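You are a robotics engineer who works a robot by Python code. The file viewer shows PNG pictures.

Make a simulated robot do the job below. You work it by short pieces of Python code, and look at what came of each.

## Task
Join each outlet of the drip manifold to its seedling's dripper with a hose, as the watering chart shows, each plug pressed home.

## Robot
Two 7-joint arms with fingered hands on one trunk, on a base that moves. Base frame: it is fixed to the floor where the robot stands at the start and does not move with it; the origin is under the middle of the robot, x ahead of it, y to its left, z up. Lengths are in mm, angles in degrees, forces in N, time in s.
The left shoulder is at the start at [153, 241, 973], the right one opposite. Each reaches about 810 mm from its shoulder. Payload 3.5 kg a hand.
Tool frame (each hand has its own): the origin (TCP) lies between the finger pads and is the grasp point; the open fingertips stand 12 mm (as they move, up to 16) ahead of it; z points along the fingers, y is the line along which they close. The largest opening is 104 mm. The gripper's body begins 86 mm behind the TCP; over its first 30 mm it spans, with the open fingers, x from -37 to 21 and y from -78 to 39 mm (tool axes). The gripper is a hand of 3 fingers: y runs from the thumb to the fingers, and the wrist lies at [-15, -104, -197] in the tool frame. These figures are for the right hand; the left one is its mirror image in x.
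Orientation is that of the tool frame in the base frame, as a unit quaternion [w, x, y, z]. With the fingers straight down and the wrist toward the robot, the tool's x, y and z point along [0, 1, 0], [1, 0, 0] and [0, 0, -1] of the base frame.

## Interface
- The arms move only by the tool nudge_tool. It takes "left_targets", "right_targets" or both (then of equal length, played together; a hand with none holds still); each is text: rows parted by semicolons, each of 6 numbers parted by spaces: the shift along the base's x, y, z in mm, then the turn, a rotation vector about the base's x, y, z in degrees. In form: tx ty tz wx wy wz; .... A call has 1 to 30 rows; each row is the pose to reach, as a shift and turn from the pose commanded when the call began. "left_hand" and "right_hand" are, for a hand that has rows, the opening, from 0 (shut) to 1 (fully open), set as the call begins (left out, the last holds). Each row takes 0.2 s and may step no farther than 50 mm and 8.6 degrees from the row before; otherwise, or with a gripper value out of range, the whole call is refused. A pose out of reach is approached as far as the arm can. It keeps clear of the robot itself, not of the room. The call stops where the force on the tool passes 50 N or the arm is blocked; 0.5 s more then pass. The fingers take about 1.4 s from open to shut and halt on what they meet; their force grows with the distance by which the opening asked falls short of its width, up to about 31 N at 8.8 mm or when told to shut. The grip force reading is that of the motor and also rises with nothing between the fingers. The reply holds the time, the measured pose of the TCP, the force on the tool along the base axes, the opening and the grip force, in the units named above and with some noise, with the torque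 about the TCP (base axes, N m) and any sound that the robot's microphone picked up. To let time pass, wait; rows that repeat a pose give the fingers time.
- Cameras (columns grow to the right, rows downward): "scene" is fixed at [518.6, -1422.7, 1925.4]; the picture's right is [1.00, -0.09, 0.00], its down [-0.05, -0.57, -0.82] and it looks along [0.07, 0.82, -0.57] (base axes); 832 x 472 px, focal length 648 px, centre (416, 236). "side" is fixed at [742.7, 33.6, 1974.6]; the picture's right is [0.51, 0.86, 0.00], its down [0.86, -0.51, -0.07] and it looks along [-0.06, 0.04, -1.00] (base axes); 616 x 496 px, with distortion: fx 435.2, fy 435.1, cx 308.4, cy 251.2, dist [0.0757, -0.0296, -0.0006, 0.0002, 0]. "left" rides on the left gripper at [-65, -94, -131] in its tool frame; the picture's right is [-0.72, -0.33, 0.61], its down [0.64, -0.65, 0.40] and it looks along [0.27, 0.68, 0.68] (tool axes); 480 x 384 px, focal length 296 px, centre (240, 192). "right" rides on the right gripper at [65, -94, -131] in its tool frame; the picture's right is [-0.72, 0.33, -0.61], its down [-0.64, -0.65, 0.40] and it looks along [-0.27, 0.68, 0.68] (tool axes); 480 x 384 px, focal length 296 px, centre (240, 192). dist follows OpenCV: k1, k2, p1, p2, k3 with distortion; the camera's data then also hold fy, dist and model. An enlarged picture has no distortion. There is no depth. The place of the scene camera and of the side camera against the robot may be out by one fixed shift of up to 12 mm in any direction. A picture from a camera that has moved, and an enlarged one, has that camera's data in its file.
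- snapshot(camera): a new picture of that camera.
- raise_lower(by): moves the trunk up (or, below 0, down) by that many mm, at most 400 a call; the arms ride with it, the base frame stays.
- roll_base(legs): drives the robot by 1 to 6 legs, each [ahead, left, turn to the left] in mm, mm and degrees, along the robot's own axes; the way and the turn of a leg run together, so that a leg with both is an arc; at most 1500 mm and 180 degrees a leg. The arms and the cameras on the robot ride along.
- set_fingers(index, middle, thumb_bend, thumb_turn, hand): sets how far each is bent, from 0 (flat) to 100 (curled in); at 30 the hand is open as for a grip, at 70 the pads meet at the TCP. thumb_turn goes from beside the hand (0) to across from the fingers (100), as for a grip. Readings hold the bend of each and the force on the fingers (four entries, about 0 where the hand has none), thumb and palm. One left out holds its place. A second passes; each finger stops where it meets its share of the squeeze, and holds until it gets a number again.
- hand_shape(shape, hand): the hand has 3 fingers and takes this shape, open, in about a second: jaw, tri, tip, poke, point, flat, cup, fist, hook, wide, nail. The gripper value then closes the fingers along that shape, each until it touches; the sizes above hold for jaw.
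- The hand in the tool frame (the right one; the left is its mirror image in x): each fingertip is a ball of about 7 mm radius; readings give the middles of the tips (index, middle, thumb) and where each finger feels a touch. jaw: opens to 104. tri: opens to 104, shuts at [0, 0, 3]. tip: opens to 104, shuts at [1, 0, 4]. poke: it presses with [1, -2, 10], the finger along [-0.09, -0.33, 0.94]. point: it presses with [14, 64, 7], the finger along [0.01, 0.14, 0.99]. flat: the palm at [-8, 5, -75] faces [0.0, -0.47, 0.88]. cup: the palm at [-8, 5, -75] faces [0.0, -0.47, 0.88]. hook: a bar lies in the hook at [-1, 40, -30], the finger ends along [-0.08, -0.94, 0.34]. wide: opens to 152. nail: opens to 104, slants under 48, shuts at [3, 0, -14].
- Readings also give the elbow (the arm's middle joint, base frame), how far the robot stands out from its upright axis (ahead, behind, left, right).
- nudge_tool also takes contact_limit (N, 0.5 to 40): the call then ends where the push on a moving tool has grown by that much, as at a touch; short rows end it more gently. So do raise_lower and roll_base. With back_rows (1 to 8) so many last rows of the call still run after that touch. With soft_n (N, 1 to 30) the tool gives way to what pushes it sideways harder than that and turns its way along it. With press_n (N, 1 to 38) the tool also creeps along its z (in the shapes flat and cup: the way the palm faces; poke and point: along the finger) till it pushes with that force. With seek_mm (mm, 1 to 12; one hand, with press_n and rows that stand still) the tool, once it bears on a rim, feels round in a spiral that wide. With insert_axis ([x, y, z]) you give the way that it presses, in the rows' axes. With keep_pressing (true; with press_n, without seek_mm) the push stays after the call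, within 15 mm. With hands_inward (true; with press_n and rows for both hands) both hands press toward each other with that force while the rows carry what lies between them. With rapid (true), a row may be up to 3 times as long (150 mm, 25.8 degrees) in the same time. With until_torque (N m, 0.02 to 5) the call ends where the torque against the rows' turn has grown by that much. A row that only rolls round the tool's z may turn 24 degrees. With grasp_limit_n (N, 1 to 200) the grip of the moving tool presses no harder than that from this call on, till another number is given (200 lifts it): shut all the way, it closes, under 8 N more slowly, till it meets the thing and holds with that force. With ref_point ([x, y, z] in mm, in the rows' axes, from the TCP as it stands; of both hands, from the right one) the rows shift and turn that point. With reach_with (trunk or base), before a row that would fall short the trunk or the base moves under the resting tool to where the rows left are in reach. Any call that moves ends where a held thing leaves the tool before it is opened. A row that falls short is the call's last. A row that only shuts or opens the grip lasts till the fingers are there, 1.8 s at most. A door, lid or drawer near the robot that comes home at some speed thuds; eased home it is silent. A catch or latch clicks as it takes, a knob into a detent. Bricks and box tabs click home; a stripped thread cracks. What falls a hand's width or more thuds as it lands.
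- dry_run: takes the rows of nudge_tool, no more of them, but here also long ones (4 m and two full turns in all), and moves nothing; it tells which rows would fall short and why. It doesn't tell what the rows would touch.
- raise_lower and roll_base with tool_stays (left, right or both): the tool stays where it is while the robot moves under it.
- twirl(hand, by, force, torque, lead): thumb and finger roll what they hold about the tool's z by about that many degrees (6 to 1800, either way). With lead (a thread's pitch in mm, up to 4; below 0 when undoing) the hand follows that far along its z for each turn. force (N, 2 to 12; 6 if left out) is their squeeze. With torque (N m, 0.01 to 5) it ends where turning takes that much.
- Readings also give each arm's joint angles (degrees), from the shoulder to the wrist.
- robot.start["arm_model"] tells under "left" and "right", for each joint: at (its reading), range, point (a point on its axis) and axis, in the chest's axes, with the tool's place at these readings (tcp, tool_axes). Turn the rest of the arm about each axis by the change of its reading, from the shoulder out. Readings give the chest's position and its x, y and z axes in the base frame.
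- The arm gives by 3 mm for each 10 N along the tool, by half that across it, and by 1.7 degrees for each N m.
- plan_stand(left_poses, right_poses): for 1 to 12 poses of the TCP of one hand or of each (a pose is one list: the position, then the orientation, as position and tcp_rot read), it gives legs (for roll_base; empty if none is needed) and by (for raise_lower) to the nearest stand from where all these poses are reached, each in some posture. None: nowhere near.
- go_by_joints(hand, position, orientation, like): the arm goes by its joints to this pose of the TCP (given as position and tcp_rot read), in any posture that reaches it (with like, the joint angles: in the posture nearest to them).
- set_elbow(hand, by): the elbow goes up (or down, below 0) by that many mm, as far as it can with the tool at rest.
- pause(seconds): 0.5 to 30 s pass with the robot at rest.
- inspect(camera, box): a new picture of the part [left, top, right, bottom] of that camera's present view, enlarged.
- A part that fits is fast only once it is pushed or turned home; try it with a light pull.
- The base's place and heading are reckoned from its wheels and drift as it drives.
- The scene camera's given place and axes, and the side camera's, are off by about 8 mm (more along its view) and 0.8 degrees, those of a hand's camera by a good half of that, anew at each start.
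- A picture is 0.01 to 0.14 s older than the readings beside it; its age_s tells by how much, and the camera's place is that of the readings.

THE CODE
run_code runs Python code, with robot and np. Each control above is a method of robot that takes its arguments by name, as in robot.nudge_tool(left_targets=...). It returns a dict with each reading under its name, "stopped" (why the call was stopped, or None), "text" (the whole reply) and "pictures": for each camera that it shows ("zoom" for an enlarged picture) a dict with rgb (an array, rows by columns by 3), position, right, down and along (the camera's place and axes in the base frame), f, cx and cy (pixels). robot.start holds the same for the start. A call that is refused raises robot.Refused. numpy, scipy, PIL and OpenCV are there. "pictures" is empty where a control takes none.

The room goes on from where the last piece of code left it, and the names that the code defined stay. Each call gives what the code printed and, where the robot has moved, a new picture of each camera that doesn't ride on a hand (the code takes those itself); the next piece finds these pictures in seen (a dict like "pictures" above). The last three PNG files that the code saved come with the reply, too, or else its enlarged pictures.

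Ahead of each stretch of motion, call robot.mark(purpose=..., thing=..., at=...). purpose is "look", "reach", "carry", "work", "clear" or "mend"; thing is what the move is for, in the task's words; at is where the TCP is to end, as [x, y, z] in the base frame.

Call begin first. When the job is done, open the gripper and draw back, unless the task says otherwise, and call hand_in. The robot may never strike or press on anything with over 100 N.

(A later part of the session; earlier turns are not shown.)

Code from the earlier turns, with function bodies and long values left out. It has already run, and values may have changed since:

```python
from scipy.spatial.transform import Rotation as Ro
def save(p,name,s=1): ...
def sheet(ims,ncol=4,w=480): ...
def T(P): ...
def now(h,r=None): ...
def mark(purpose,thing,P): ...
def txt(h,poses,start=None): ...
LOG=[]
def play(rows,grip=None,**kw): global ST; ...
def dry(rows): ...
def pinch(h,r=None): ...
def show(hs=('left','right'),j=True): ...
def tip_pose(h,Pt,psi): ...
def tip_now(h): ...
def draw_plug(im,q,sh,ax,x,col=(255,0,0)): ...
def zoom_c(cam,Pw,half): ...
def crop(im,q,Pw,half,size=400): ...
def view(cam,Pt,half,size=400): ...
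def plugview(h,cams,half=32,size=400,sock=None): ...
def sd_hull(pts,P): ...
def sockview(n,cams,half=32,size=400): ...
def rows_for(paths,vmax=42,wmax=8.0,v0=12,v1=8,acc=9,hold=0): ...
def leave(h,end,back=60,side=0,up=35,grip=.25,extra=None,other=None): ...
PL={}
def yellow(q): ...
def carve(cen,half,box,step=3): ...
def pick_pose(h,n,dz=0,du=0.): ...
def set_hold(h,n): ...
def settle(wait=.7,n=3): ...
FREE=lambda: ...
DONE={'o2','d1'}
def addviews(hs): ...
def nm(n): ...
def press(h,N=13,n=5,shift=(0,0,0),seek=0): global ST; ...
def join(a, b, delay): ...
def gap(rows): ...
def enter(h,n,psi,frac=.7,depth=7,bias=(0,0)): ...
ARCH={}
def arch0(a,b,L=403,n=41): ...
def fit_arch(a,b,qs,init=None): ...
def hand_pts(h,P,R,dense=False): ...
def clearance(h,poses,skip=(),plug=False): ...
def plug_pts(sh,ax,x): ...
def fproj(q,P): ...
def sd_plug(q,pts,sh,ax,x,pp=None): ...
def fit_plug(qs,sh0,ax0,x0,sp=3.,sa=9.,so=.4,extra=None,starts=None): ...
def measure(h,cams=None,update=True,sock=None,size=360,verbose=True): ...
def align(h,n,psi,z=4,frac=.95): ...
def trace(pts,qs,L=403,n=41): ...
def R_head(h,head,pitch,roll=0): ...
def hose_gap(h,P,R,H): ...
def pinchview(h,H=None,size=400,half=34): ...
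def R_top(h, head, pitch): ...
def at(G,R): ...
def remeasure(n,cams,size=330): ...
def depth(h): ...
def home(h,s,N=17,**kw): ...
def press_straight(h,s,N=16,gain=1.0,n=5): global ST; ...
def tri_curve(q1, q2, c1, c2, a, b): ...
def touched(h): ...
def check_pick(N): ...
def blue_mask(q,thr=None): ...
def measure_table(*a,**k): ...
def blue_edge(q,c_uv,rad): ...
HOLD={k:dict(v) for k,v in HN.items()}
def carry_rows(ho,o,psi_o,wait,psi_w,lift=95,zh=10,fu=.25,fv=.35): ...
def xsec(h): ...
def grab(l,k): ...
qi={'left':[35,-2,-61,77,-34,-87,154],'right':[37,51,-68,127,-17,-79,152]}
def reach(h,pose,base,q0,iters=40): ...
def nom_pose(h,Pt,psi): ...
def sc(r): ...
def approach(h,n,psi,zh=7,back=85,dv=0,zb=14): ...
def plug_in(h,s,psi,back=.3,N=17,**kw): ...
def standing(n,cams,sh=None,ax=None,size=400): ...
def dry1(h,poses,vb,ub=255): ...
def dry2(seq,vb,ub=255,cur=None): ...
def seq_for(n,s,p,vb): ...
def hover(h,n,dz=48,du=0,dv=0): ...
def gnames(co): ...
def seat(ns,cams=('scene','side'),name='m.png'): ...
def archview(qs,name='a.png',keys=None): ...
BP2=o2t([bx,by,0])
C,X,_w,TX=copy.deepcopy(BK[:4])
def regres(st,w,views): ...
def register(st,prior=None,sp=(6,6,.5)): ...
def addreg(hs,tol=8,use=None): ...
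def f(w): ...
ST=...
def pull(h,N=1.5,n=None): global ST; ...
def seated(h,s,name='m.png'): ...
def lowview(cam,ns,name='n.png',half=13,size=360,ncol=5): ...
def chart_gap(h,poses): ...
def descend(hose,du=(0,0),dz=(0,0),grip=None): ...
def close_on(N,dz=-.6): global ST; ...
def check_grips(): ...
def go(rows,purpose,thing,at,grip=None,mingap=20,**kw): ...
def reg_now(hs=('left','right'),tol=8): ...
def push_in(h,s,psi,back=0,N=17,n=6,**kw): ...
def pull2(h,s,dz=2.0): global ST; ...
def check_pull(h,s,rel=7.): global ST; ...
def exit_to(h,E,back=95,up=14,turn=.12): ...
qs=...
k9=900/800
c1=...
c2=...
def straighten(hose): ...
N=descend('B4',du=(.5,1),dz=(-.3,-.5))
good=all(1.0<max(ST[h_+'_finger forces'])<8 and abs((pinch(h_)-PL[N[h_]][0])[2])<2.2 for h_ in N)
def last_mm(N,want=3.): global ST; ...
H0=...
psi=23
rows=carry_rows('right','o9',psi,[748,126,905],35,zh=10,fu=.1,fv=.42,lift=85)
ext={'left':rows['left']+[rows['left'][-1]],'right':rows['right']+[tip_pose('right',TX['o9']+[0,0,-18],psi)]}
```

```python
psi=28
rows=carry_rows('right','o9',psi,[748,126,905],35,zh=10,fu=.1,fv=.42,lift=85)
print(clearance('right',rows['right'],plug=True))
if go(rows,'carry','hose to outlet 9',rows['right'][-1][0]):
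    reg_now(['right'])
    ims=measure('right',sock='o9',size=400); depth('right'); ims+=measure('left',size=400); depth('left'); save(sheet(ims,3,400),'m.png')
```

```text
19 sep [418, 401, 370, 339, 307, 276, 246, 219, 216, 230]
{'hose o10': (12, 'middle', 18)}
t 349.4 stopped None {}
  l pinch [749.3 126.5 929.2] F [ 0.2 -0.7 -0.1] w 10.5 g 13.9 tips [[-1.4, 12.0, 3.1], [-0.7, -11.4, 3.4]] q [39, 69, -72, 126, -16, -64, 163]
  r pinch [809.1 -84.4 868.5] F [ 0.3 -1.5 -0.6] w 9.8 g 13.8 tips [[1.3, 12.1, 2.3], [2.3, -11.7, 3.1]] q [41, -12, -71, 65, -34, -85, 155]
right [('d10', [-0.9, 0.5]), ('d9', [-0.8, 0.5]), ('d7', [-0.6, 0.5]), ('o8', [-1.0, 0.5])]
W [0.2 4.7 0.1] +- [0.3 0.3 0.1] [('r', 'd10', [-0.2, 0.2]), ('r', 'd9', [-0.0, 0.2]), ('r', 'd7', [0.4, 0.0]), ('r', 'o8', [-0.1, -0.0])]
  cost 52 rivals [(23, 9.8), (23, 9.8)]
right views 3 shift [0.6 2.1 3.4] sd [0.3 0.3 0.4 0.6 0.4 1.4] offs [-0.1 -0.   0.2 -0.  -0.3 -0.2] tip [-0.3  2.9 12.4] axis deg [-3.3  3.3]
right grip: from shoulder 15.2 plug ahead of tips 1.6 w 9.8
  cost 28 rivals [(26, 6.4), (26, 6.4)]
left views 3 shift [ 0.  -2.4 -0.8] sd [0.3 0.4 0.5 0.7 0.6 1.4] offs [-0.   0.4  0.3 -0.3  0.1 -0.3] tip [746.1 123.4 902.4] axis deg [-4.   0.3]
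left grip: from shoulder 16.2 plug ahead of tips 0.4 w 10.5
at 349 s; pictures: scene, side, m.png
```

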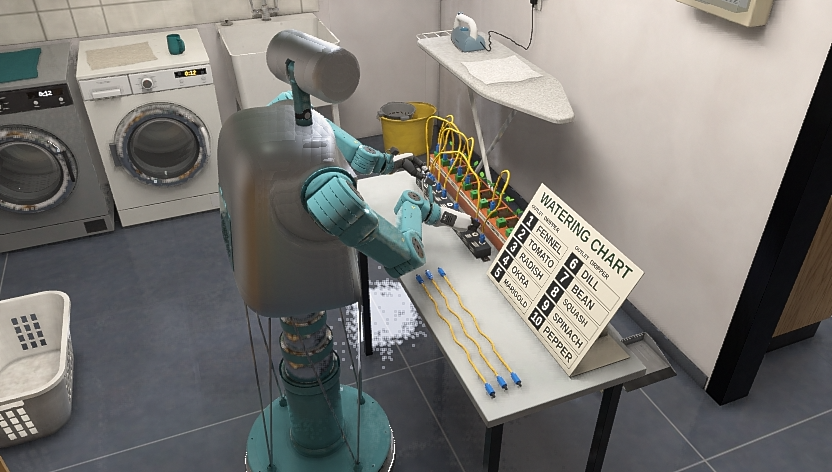

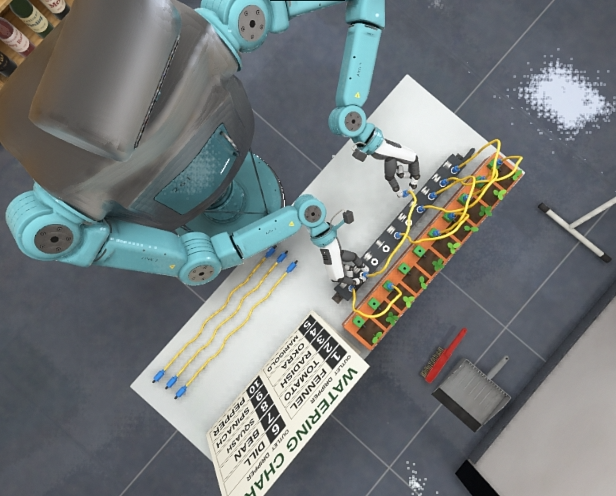

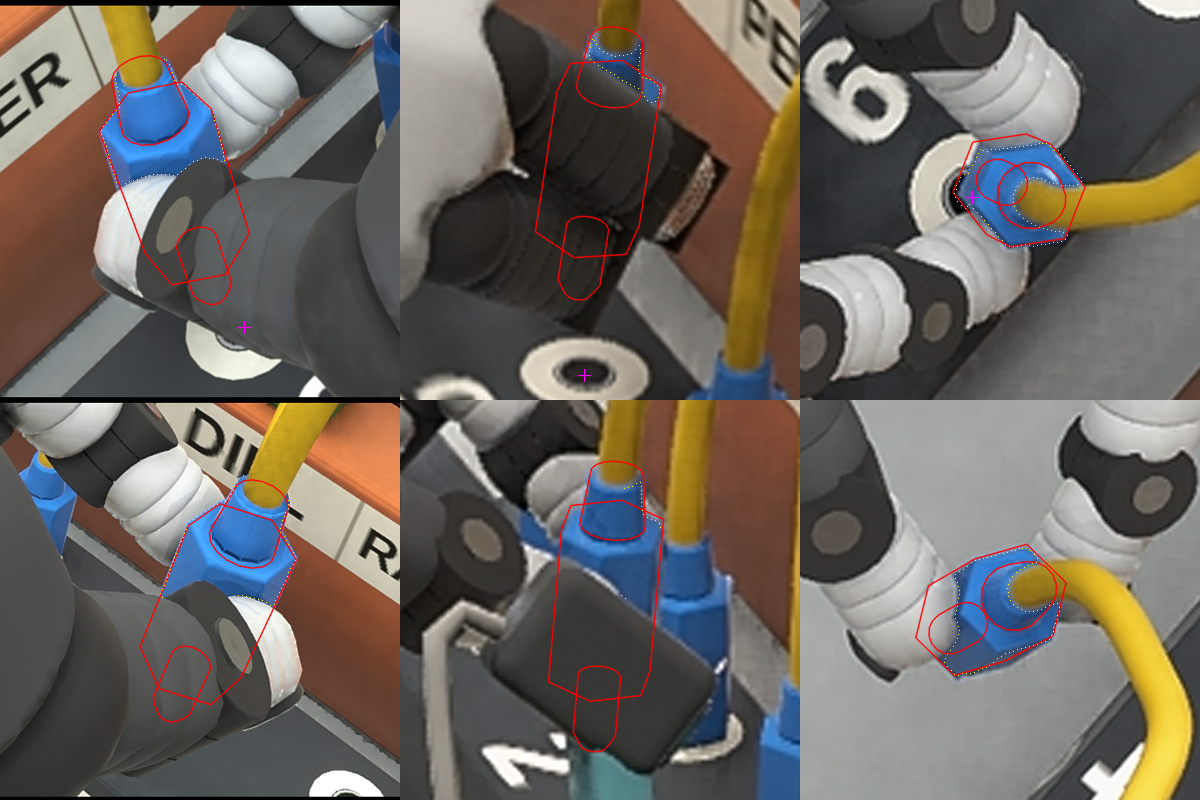

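```python
def check_pull(h,s,rel=7.,N=1.8):
    global ST
    P0=now(h)[0]; mark('work',f'light pull on the plug in {nm(s)}',P0+[0,0,3])
    ST=robot.nudge_tool(**{h+'_targets':f'0 0 {rel*.6:.2f} 0 0 0; 0 0 {rel:.2f} 0 0 0'}); LOG.append(ST['text'])
    print('eased: F',T(ST[h+'_wrist_force']),'moved',now(h)[0]-P0,ST.get('heard'))
    ST=robot.nudge_tool(**{h+'_targets':'; '.join(['0 0 0 0 0 0']*4)},press_n=N,insert_axis=[0,0,1]); LOG.append(ST['text'])
    F=T(ST[h+'_wrist_force']); d=now(h)[0]-P0; print('pull: moved',d,'F',F,'mean',ST.get(h+'_mean force'),ST.get('heard'),ST['stopped'])
    ok=F[2]<-1.5 and not ST.get('heard')
    if ok: DONE.add(s)
    return ok
if push_in('right','o9',28,back=-.4): print(check_pull('right','o9'))
seated('right','o9'); depth('right')
```

```text
t 351.1 stopped stopped in row 5 (right hand): the force on the tool changed by as much as was asked; the commanded pose now lies on the row's line, as far along as the tool got {}
  r pinch [809.  -85.9 855. ] F [-0.4  0.1  2.4] w 10.9 g 23.7 tips [[0.7, 10.9, 3.5], [-0.6, -11.6, 3.2]]
tip [1.3 0.8 0.7] None
NOT ENTERED
  cost 43 rivals [(14, 1.7), (107, 6.7)]
right views 3 shift [ 0.2  0.3 -0.9] sd [0.3 0.3 0.4 0.5 0.3 1.4] offs [-0.5 -0.3 -0.2  0.3 -0.3  0. ] tip [ 2.1 -2.4 -1.3] axis deg [ 3.7 -5.1]
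right grip: from shoulder 14.4 plug ahead of tips 3.1 w 10.9
at 351 s; pictures: scene, side, m.png
```

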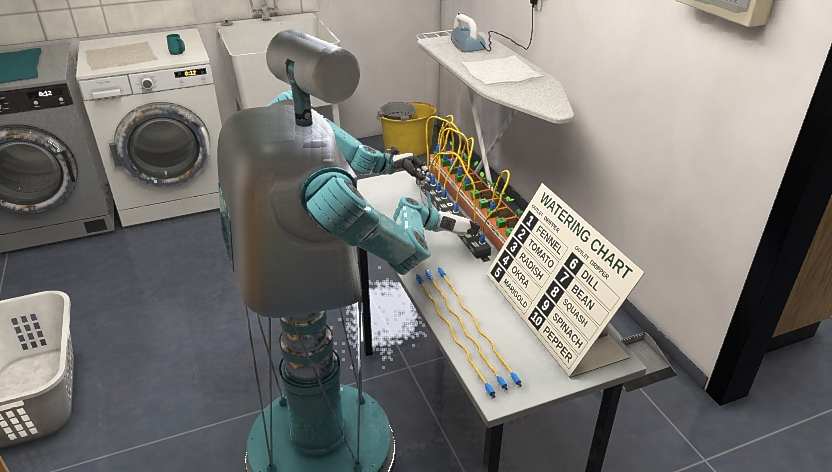

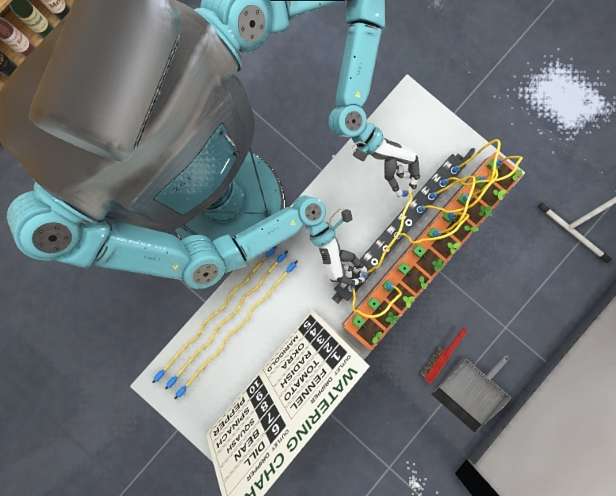

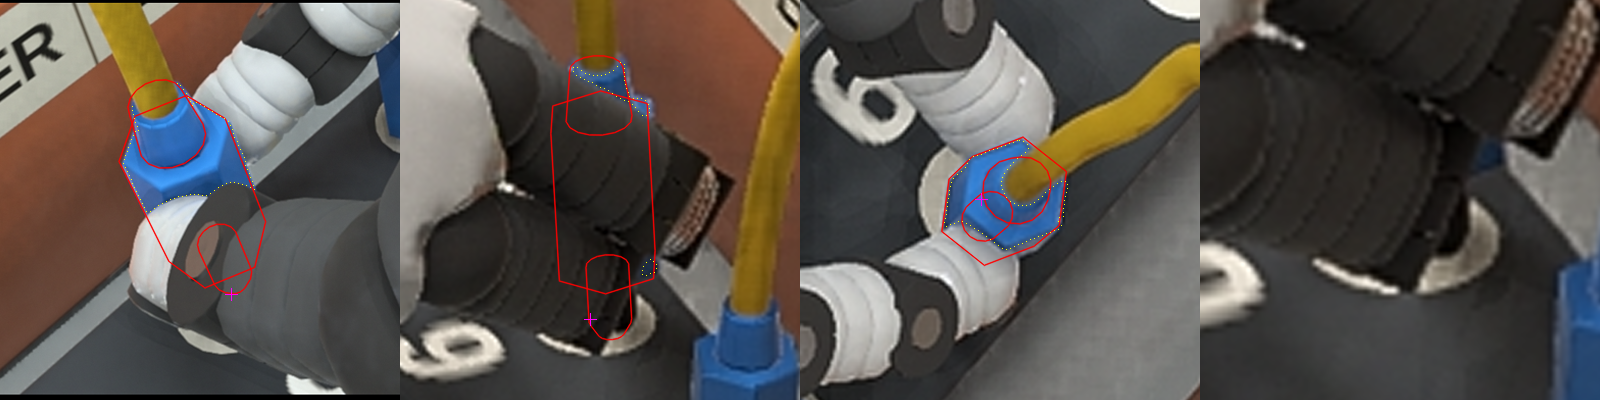

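```python
h='right'; P,R=now(h); d=TX['o9']-tip_now(h); d[2]=0
mark('work','press plug into outlet 9',P+d+[0,0,-11])
play({h:[(P+d*.3+[0,0,2.5],R),(P+d+[0,0,3],R)]}); settle(.4); show((h,),False)
reg_now(['right']); ims=measure(h,sock='o9',size=400); depth(h); xsec(h); save(sheet(ims,3,400),'m.png')
```

```text
t 352.4 stopped None {}
  r pinch [804.5 -85.8 858.6] F [-0.4 -0.4 -0.6] w 11.9 g 14.4 tips [[1.9, 11.6, 3.6], [-0.4, -11.0, 1.5]]
right [('d10', [0.6, -0.2]), ('d9', [0.5, -0.1]), ('d7', [0.1, 0.2]), ('o8', [0.3, 0.6])]
W [0.8 4.9 0.1] +- [0.4 0.3 0.1] [('r', 'd10', [0.0, -0.2]), ('r', 'd9', [0.0, -0.2]), ('r', 'd7', [-0.1, -0.1]), ('r', 'o8', [-0.0, 0.2])]
  cost 41 rivals [(6, 1.0), (6, 1.0)]
right views 3 shift [ 0.3 -0.2 -0.4] sd [0.3 0.3 0.4 0.4 0.3 1.3] offs [-0.3  0.1 -0.3 -0.1 -0.3  0.3] tip [-0.1  0.   2. ] axis deg [ 2.9 -3. ]
right grip: from shoulder 15.7 plug ahead of tips 3.1 w 11.9
index [ -1.8  12.2 -15.9] touch [ -1.4   8.3 -15.2] thumb [ -4.9 -10.4 -15.2] touch [ -3.1  -5.7 -15.7] hex x dir deg from ahead 21.378030631097246
at 352 s; pictures: scene, side, m.png
```

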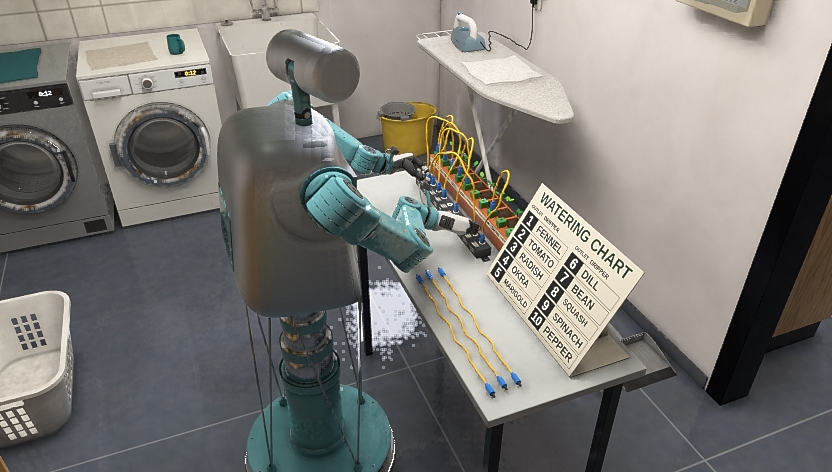

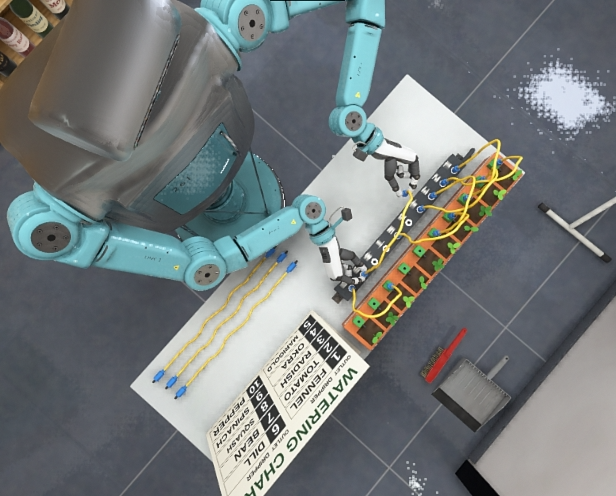

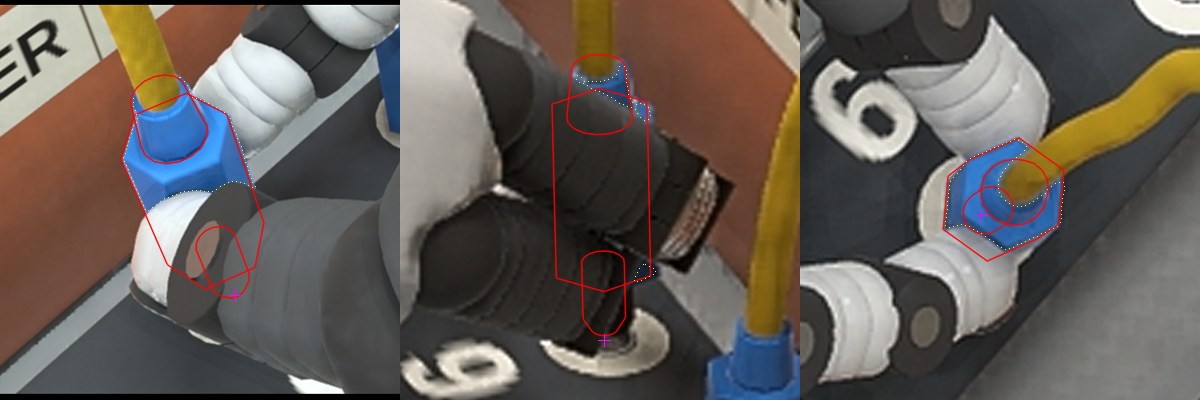

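```python
mark('work','press plug into outlet 9',TX['o9']+[0,0,12])
enter(h,'o9',28,frac=.3,depth=6.5); show((h,),False); settle(.3)
ims=measure(h,sock='o9',size=400); depth(h); xsec(h); save(sheet(ims,3,400),'m.png')
```

```text
t 353.7 stopped None {}
  r pinch [806.5 -84.7 851.6] F [-0.2 -0.2  3.1] w 11.8 g 26.6 tips [[1.9, 11.6, 3.6], [1.5, -10.5, 2.0]]
  cost 47 rivals [(3, 1.0), (3, 1.0)]
right views 3 shift [1.4 0.  1. ] sd [0.3 0.3 0.4 0.4 0.4 1.2] offs [-0.7 -0.2 -0.1  0.3 -0.6 -0. ] tip [-0.6  0.1 -6. ] axis deg [-0.2 -2.7]
right grip: from shoulder 15.4 plug ahead of tips 3.4 w 11.8
index [ -3.   11.5 -15. ] touch [ -1.4   7.7 -15.5] thumb [ -4.8 -10.5 -15.2] touch [ -3.   -6.1 -15.1] hex x dir deg from ahead 20.222518141103933
at 354 s; pictures: scene, side, m.png
```

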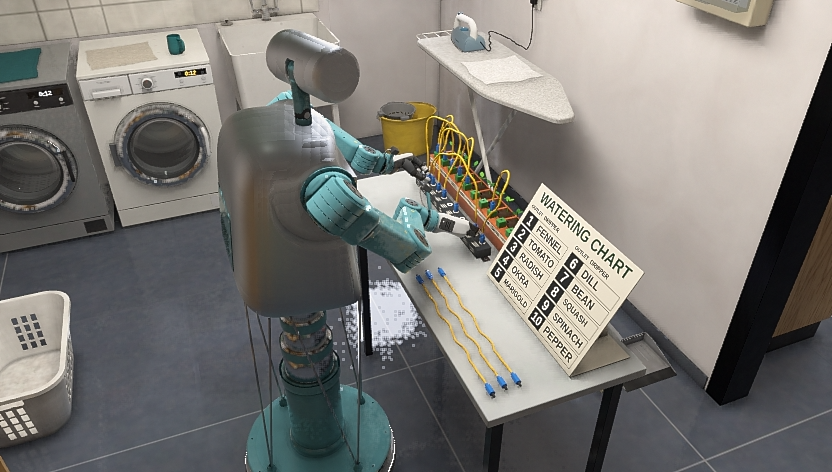

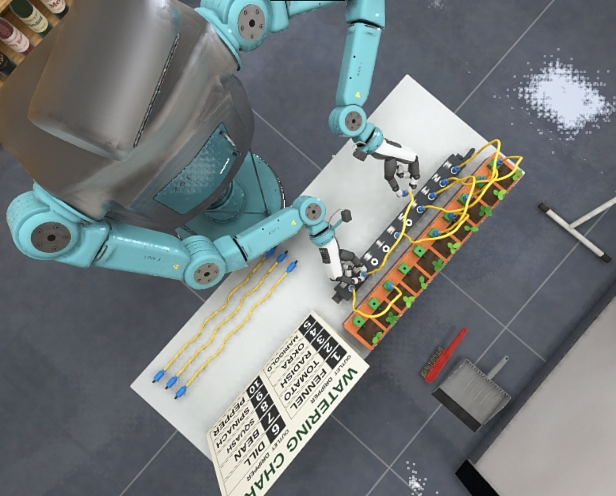

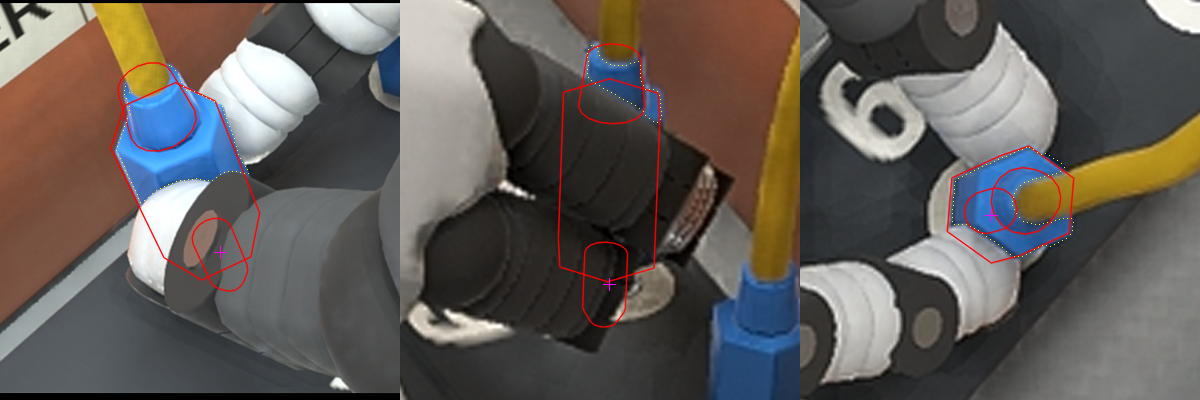

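```python
def regrip(h,s,fwd=3.5,up=0.5,op=.18):
    global ST
    P,R=now(h); Hh=HOLD[h]; sh,ax,x=P+R@Hh['sh'],R@Hh['ax'],R@Hh['x']; hd=R[:,2].copy(); hd[2]=0; hd/=np.linalg.norm(hd)
    E=P+hd*fwd+[0,0,up]; mark('work',f'deeper grip on the plug in {nm(s)}',E)
    play({h:[(P,R),(E,R)]},grip={h:op}); print('open',ST[h+'_grip_width'],ST.get('heard'),ST['stopped'])
    ST=robot.nudge_tool(**{h+'_targets':'0 0 0 0 0 0',h+'_hand':0}); LOG.append(ST['text']); settle(.3); show((h,),False)
    P,R=now(h); HOLD[h]=dict(sh=R.T@(sh-P),ax=R.T@ax,x=R.T@x)
    ims=measure(h,sock=s,size=400); depth(h); xsec(h); save(sheet(ims,3,400),'m.png')
regrip('right','o9',3.5)
```

```text
open 20.7 None None
t 356.7 stopped None {}
  r pinch [808.2 -83.3 850. ] F [-0.3  0.8 -0.1] w 15.7 g 31.4 tips [[1.4, 11.7, 3.2], [-0.3, -11.9, 1.7]]
  cost 41 rivals [(3, 1.2), (3, 1.1)]
right views 3 shift [0.4 0.9 0.4] sd [0.3 0.3 0.4 0.4 0.3 1.3] offs [ 0.3  0.   0.2 -0.2  0.  -0.3] tip [-0.7  0.7 -5.5] axis deg [-1.3 -3.4]
right grip: from shoulder 15.0 plug ahead of tips 0.8 w 15.7
index [  0.2  11.9 -14.8] touch [  0.3   8.8 -15.8] thumb [ -2.2 -11.7 -13.9] touch [ -0.3  -7.2 -15. ] hex x dir deg from ahead 23.21745389746971
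at 357 s; pictures: scene, side, m.png
```

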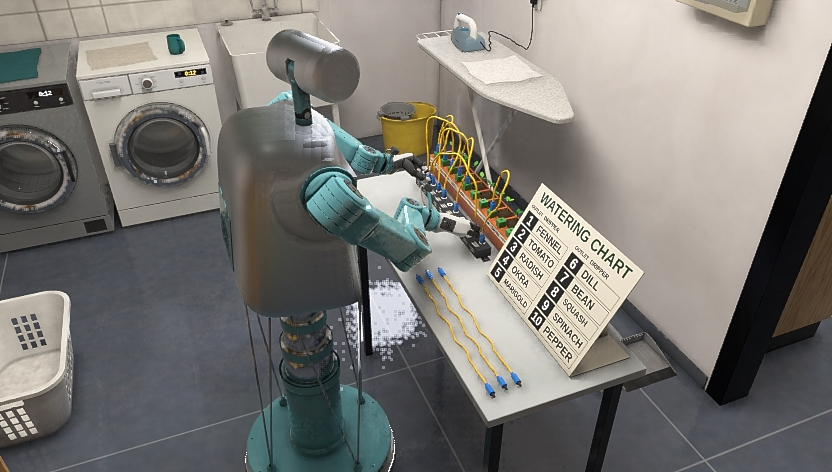

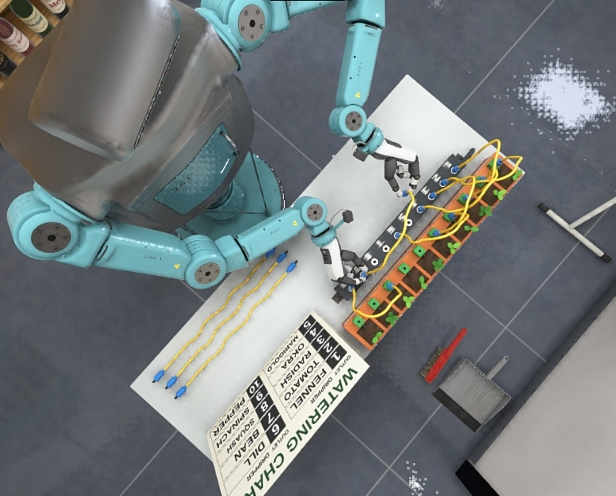

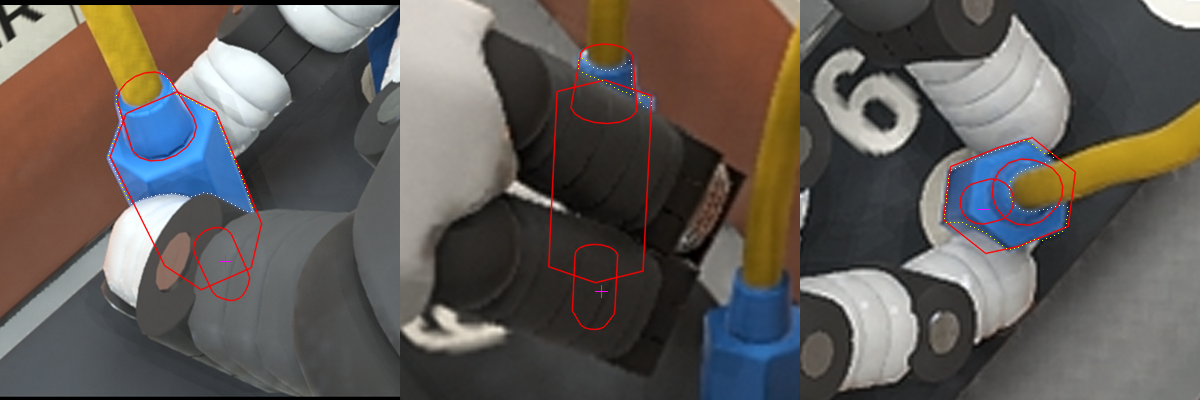

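```python
def press_straight(h,s,N=17,gain=.7,n=6):
    global ST
    P,R=now(h); a=R@HOLD[h]['ax']; k=np.cross(a,[0,0,-1.]); rv=k/np.linalg.norm(k)*np.arctan2(np.linalg.norm(k),-a[2])*gain; c=TX[s]-[0,0,3]
    poses=[]
    for f in [.5]+[1.]*(n-1):
        D=Ro.from_rotvec(rv*f).as_matrix(); poses.append((c+D@(P-c),D@R))
    mark('work',f'press plug into {nm(s)}',poses[-1][0]-[0,0,5])
    ST=robot.nudge_tool(**{h+'_targets':txt(h,poses)},press_n=N,insert_axis=[0,0,-1]); LOG.append(ST['text'])
    print('press:',ST['stopped'],'heard',ST.get('heard'),'tip',tip_now(h)-TX[s],'F',T(ST[h+'_wrist_force']))
    if 'snap' not in str(ST.get('heard')): print('NO SNAP'); return False
    return check_pull(h,s)
print(press_straight('right','o9')); seated('right','o9')
```

```text
press: None heard snap tip [  1.1   0.7 -12. ] F [-1.3 -3.2 15.1]
eased: F [-1.2 -1.9  5.4] moved [-0.2 -1.6 -0.6] None
pull: moved [-0.4 -0.5  2.1] F [-0.   0.6 -0.4] mean [0.13, 0.33, 0.76] None None
False
  cost 45 rivals [(3, 1.1), (3, 1.0)]
right views 3 shift [ 0.1  0.6 -0.3] sd [0.3 0.3 0.4 0.4 0.4 1.3] offs [-0.9  0.  -0.2  0.  -0.8  0.2] tip [ -0.5  -0.5 -10.9] axis deg [-0.  -1.2]
at 360 s; pictures: scene, side, m.png
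```

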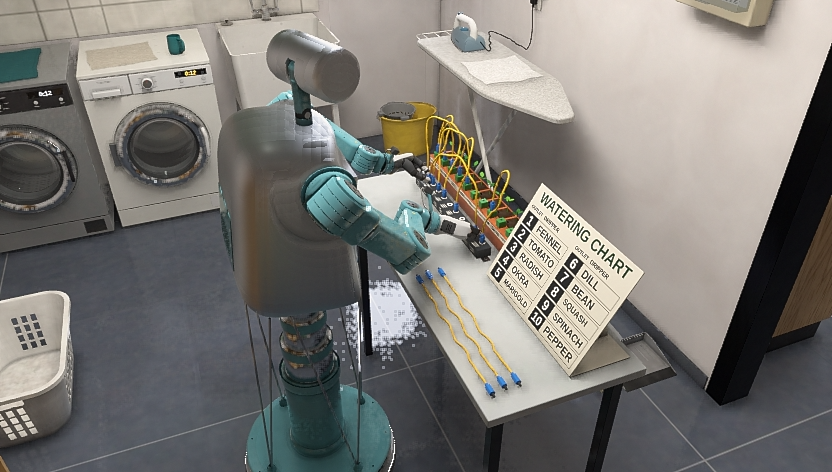

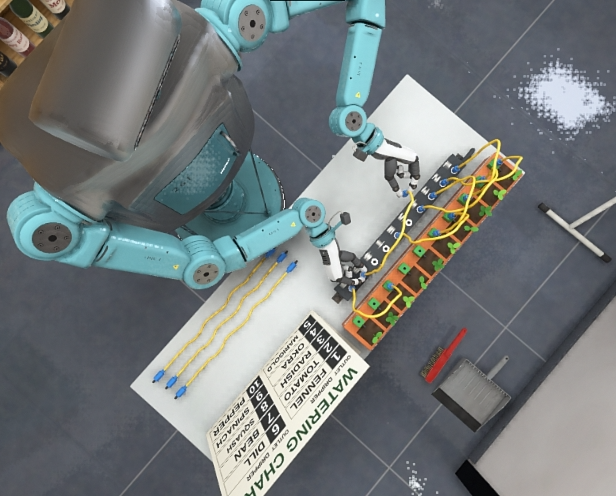

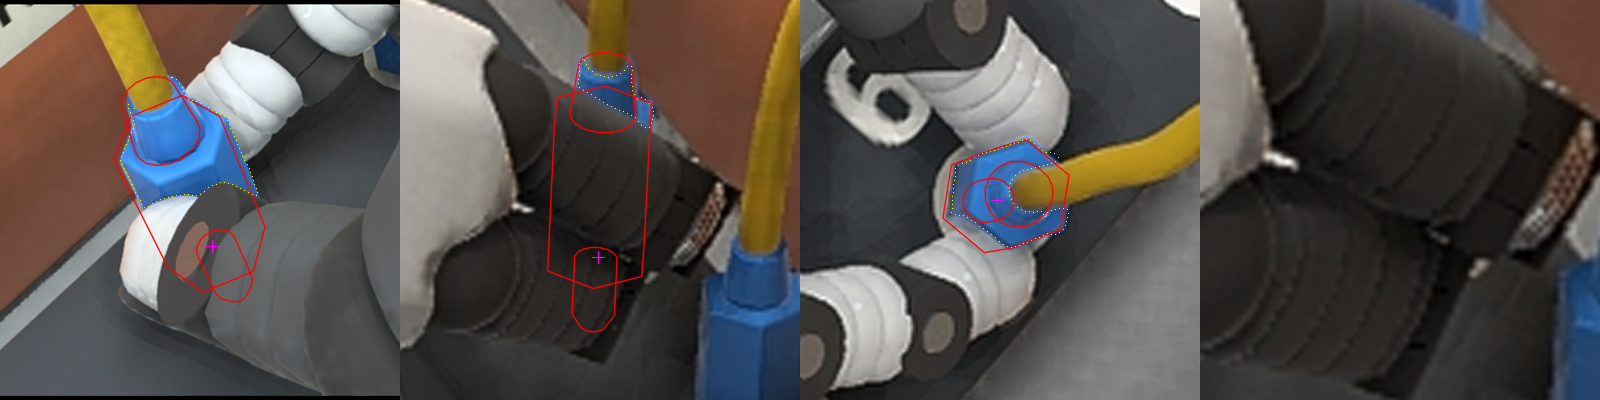

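```python
mark('work','light pull on the plug in outlet 9',now('right')[0]+[0,0,2])
ok=pull('right',3.,4); print(ok,ST.get('right_mean force')); seated('right','o9')
```

```text
pull: moved [1.  1.6 2.4] F [-1.6  2.  -2.4] None None
False [-0.97, 2.0, -2.2]
  cost 40 rivals [(60, 11.4), (60, 11.4)]
right views 3 shift [-1.6 -0.1  0.2] sd [0.3 0.3 0.4 0.3 0.4 1.2] offs [ 0.1  0.2  0.1 -0.3 -0.1  0.1] tip [-0.2  0.  -9.7] axis deg [-0.4 -1.6]
at 361 s; pictures: scene, side, m.png
```

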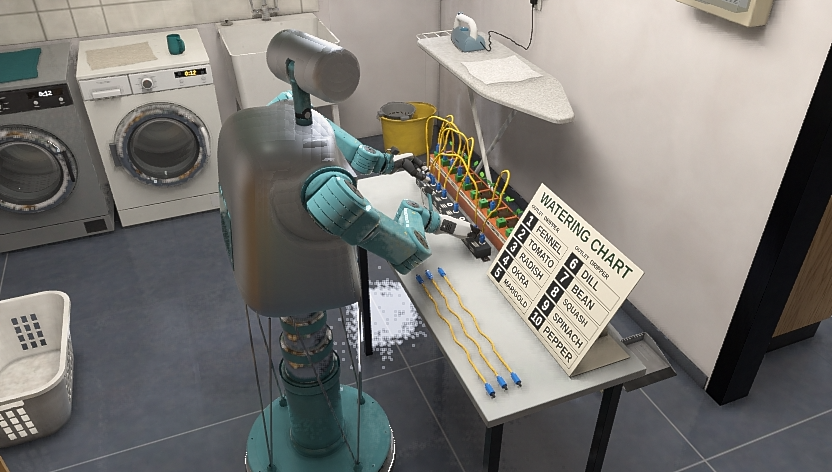

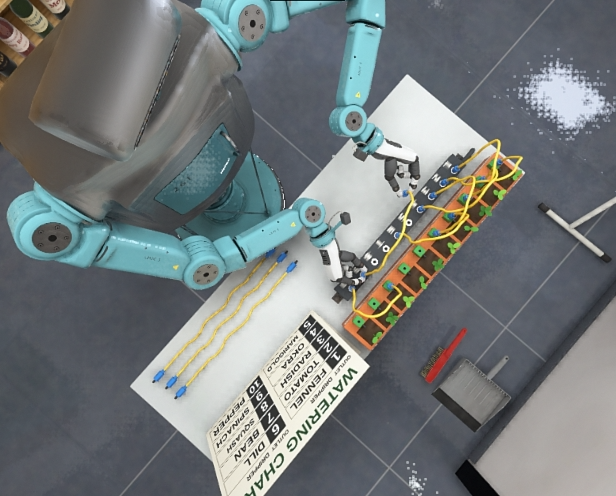

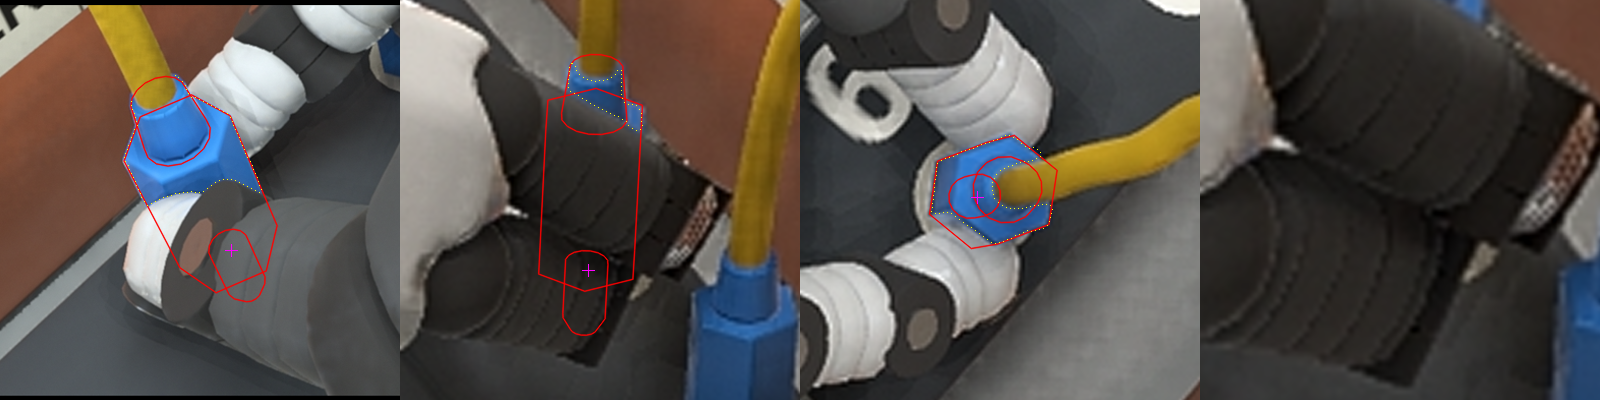

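```python
ok=pull('right',4.5,4); print(ok,ST.get('right_mean force')); seated('right','o9')
```

```text
pull: moved [-0.2  0.2  2.5] F [-1.3  2.3 -2.3] None None
False [-1.97, 1.97, -2.31]
  cost 40 rivals [(60, 11.4), (60, 11.4)]
right views 3 shift [ 0.8 -0.6 -0.7] sd [0.3 0.3 0.4 0.4 0.4 1.4] offs [ 0.2  0.   0.1 -0.2  0.  -0.1] tip [-0.2  0.3 -8.2] axis deg [-0.7 -1.5]
at 362 s; pictures: scene, side, m.png
```

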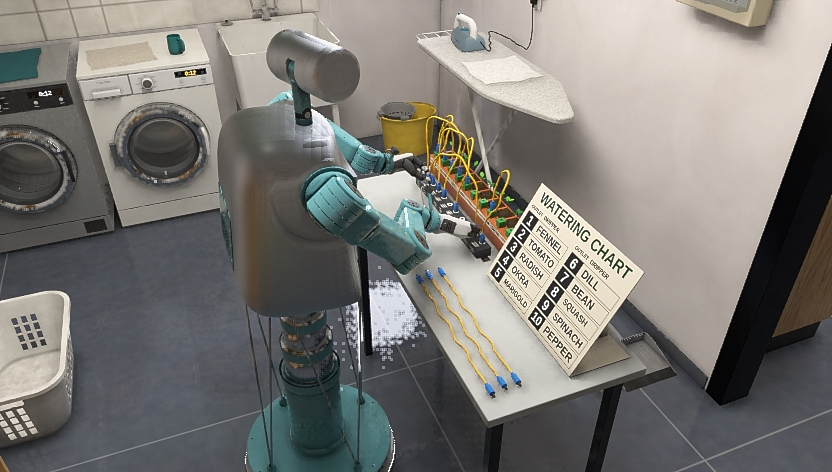

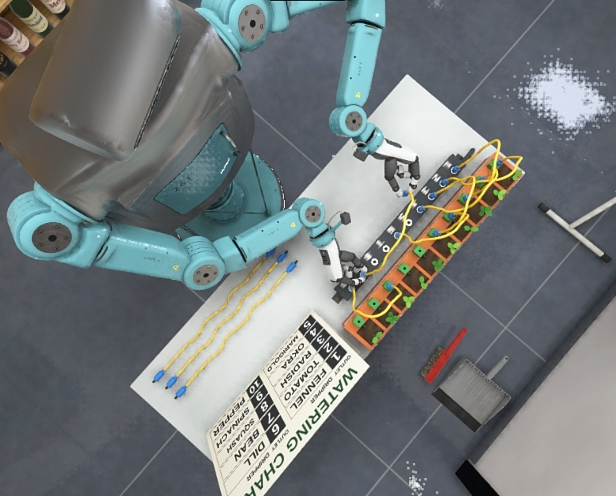

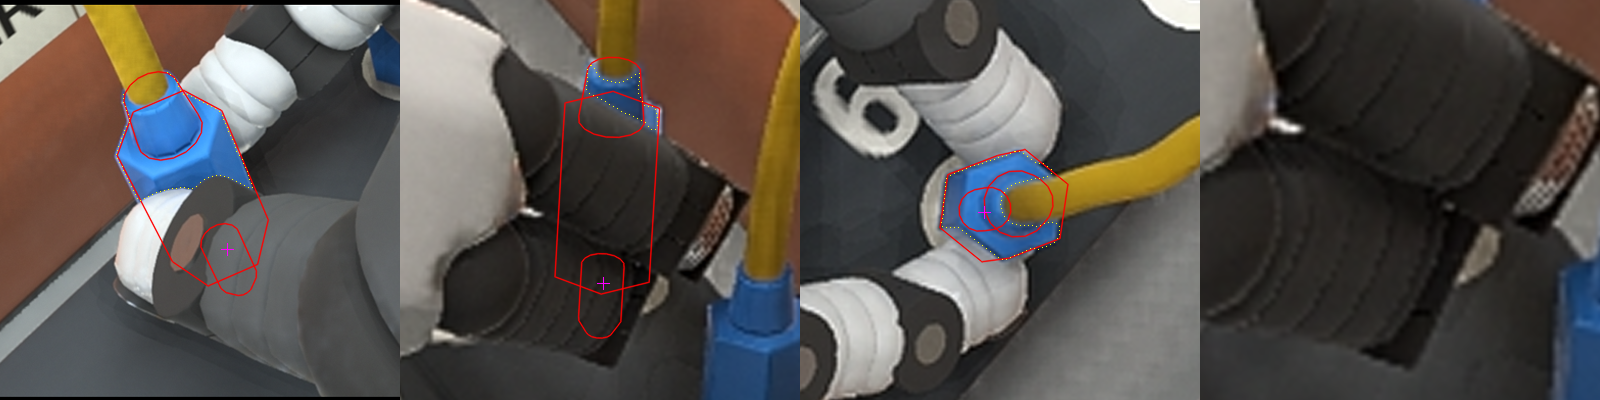

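```python
h='right'; P,R=now(h)
mark('mend','lift the plug clear of outlet 9',P+[0,0,12])
play({h:[(P+[0,0,z_],R) for z_ in (2,5.5,9,11)]},contact_limit=12); settle(.4); show((h,),False); print(ST.get('heard'))
reg_now([h]); ims=measure(h,sock='o9',size=400); depth(h); xsec(h); save(sheet(ims,3,400),'m.png')
for l in LOG:
    t_=float(grab(l,'time_s'))
    if 44<t_<54 or 151<t_<156 or 322<t_<326: print(t_,grab(l,'heard'),grab(l,'right_position'),grab(l,'right_wrist_force'),grab(l,'right_mean force'),grab(l,'right_finger forces'))
    if 226<t_<230: print(t_,grab(l,'heard'),grab(l,'left_position'),grab(l,'left_wrist_force'),grab(l,'left_mean force'))
```

```text
t 363.3 stopped None {}
  r pinch [809.4 -86.7 861.6] F [ 0.9 -0.8  0.1] w 12.0 g 30.5 tips [[1.5, 12.2, 3.5], [-0.3, -10.8, 2.2]]
pop
right [('d9', [-0.5, -0.1]), ('d7', [-0.8, 0.3]), ('o8', [-0.5, 0.6])]
W [0.8 4.3 0.1] +- [0.3 0.3 0.1] [('r', 'd9', [-0.0, -0.3]), ('r', 'd7', [-0.1, -0.1]), ('r', 'o8', [0.0, 0.2])]
  cost 39 rivals [(7, 1.5), (7, 1.5)]
right views 3 shift [0.9 0.2 0.4] sd [0.3 0.3 0.4 0.3 0.4 1.2] offs [-0.1  0.1  0.1 -0.2 -0.3  0. ] tip [ 0.2 -1.5  5.9] axis deg [-0.6 -0.9]
right grip: from shoulder 14.5 plug ahead of tips 1.2 w 12.0
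index [  0.3  12.5 -15.1] touch [ -0.6   8.7 -14.1] thumb [ -2.  -10.5 -14. ] touch [ -1.2  -7.3 -14. ] hex x dir deg from ahead 24.5087023822486
45.3 None [698.5, 461.8, 861.7] [0.6, 0.9, -0.1] None [11.5, 0.1, 0.0, 0.0, 11.5, 0.0]
46.9 None [695.6, 463.2, 850.8] [-0.8, 0.3, 1.4] None [15.0, 0.0, 0.0, 0.1, 15.9, 0.1]
51.4 snap [696.0, 461.4, 845.0] [-1.3, -0.2, 3.0] [-0.31, -0.68, 6.16] [24.2, 0.0, 0.1, 0.0, 22.8, 0.0]
53.0 None [696.1, 461.9, 845.4] [-1.1, 0.0, -1.5] None [21.9, 0.0, 0.0, 0.0, 21.8, 0.0]
151.8 None [727.8, 372.5, 853.9] [-0.1, -0.5, 4.2] None [17.9, 0.1, 0.0, 0.0, 18.5, 0.0]
153.0 snap [727.4, 372.8, 847.9] [0.1, -0.1, 10.4] [-0.59, 0.31, 9.16] [29.8, 0.0, 0.1, 0.0, 30.8, 0.0]
153.9 None [727.4, 372.7, 848.3] [0.6, 2.8, 5.6] None [29.0, 0.0, 0.0, 0.1, 30.2, 0.0]
155.0 None [725.7, 371.4, 847.8] [0.8, 4.1, -2.7] [1.0, 3.8, -1.26] [28.1, 0.0, 0.0, 0.0, 29.0, 0.0]
226.9 None [684.5, 512.8, 853.7] [-0.8, 0.1, 3.8] None
228.2 snap [684.4, 512.9, 846.3] [-1.6, -1.3, 10.3] [-1.2, -0.64, 9.0]
229.3 None [683.6, 512.0, 848.5] [0.5, -2.6, -3.8] [0.6, -1.8, -0.8]
322.4 snap [809.2, 109.0, 844.2] [-0.6, -2.5, 13.9] [-0.25, -1.67, 11.17] [31.6, 0.0, 0.0, 0.0, 32.2, 0.0]
323.1 None [809.1, 108.9, 844.3] [-0.5, 0.1, 12.3] None [30.9, 0.1, 0.0, 0.0, 31.7, 0.0]
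323.8 None [808.9, 109.6, 847.0] [-0.6, 0.7, 5.7] None [30.6, 0.0, 0.0, 0.0, 30.5, 0.0]
324.8 None [809.1, 109.6, 846.9] [-0.4, 3.2, -2.8] [-0.05, 2.4, -1.42] [28.2, 0.0, 0.1, 0.1, 26.4, 0.0]
at 363 s; pictures: scene, side, m.png
```

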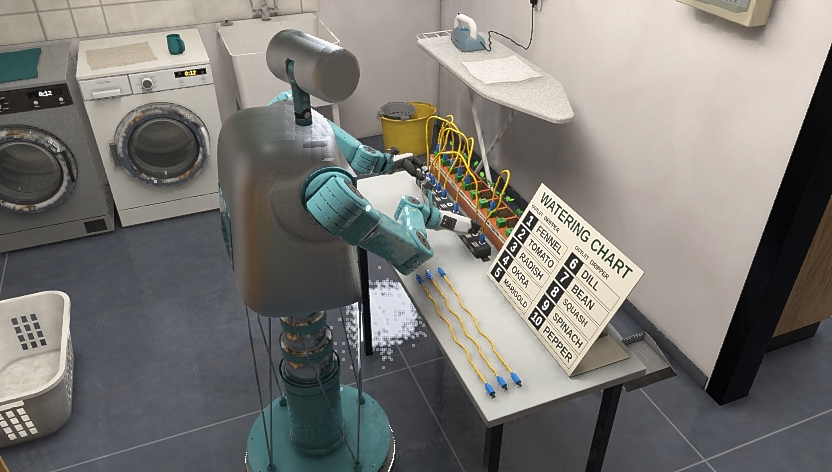

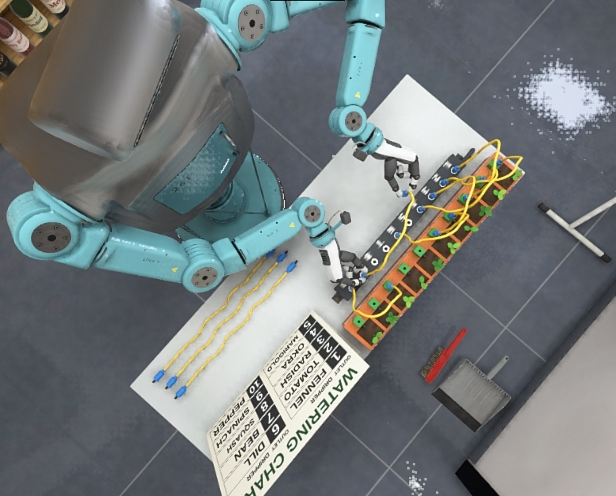

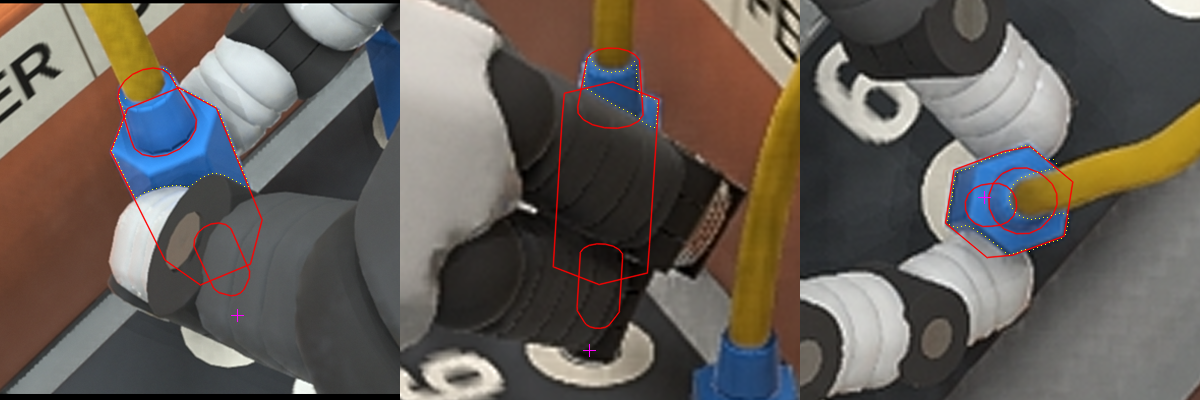

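```python
RETEST={'o1','o2','o4','o10'}
def test_pull(h,s,N=2.5,n=5):
    global ST
    P0=now(h)[0]; mark('work',f'light pull on the plug in {nm(s)}',P0+[0,0,3])
    ST=robot.nudge_tool(**{h+'_targets':'; '.join(['0 0 0 0 0 0']*n)},press_n=N,insert_axis=[0,0,1]); LOG.append(ST['text'])
    F=T(ST[h+'_wrist_force']); d=now(h)[0]-P0; print('pull: moved',d,'F',F,'mean',ST.get(h+'_mean force'),ST.get('heard'),ST['stopped'])
    ok=F[2]<-4.2 and not ST.get('heard')
    if ok: DONE.add(s); RETEST.discard(s)
    return ok
check_pull=test_pull
if push_in('right','o9',28,back=-.3,frac=.3): print(test_pull('right','o9'))
seated('right','o9'); depth('right')
```

```text
t 364.9 stopped stopped in row 4 (right hand): the force on the tool changed by as much as was asked; the commanded pose now lies on the row's line, as far along as the tool got {}
  r pinch [810.8 -86.2 854.7] F [-0.8 -1.9  0.4] w 11.9 g 30.7 tips [[1.5, 12.2, 3.5], [2.3, -10.4, 2.2]]
tip [ 1.2 -0.5 -2.1] None
NOT ENTERED
  cost 44 rivals [(45, 3.9), (45, 3.8)]
right views 3 shift [-0.   0.5  1.6] sd [0.3 0.3 0.4 0.4 0.4 1.3] offs [-0.   0.2  0.2 -0.2 -0.3 -0. ] tip [-0.4  2.4 -1.5] axis deg [-3.7  3.9]
right grip: from shoulder 13.8 plug ahead of tips 0.6 w 11.9
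at 365 s; pictures: scene, side, m.png
```

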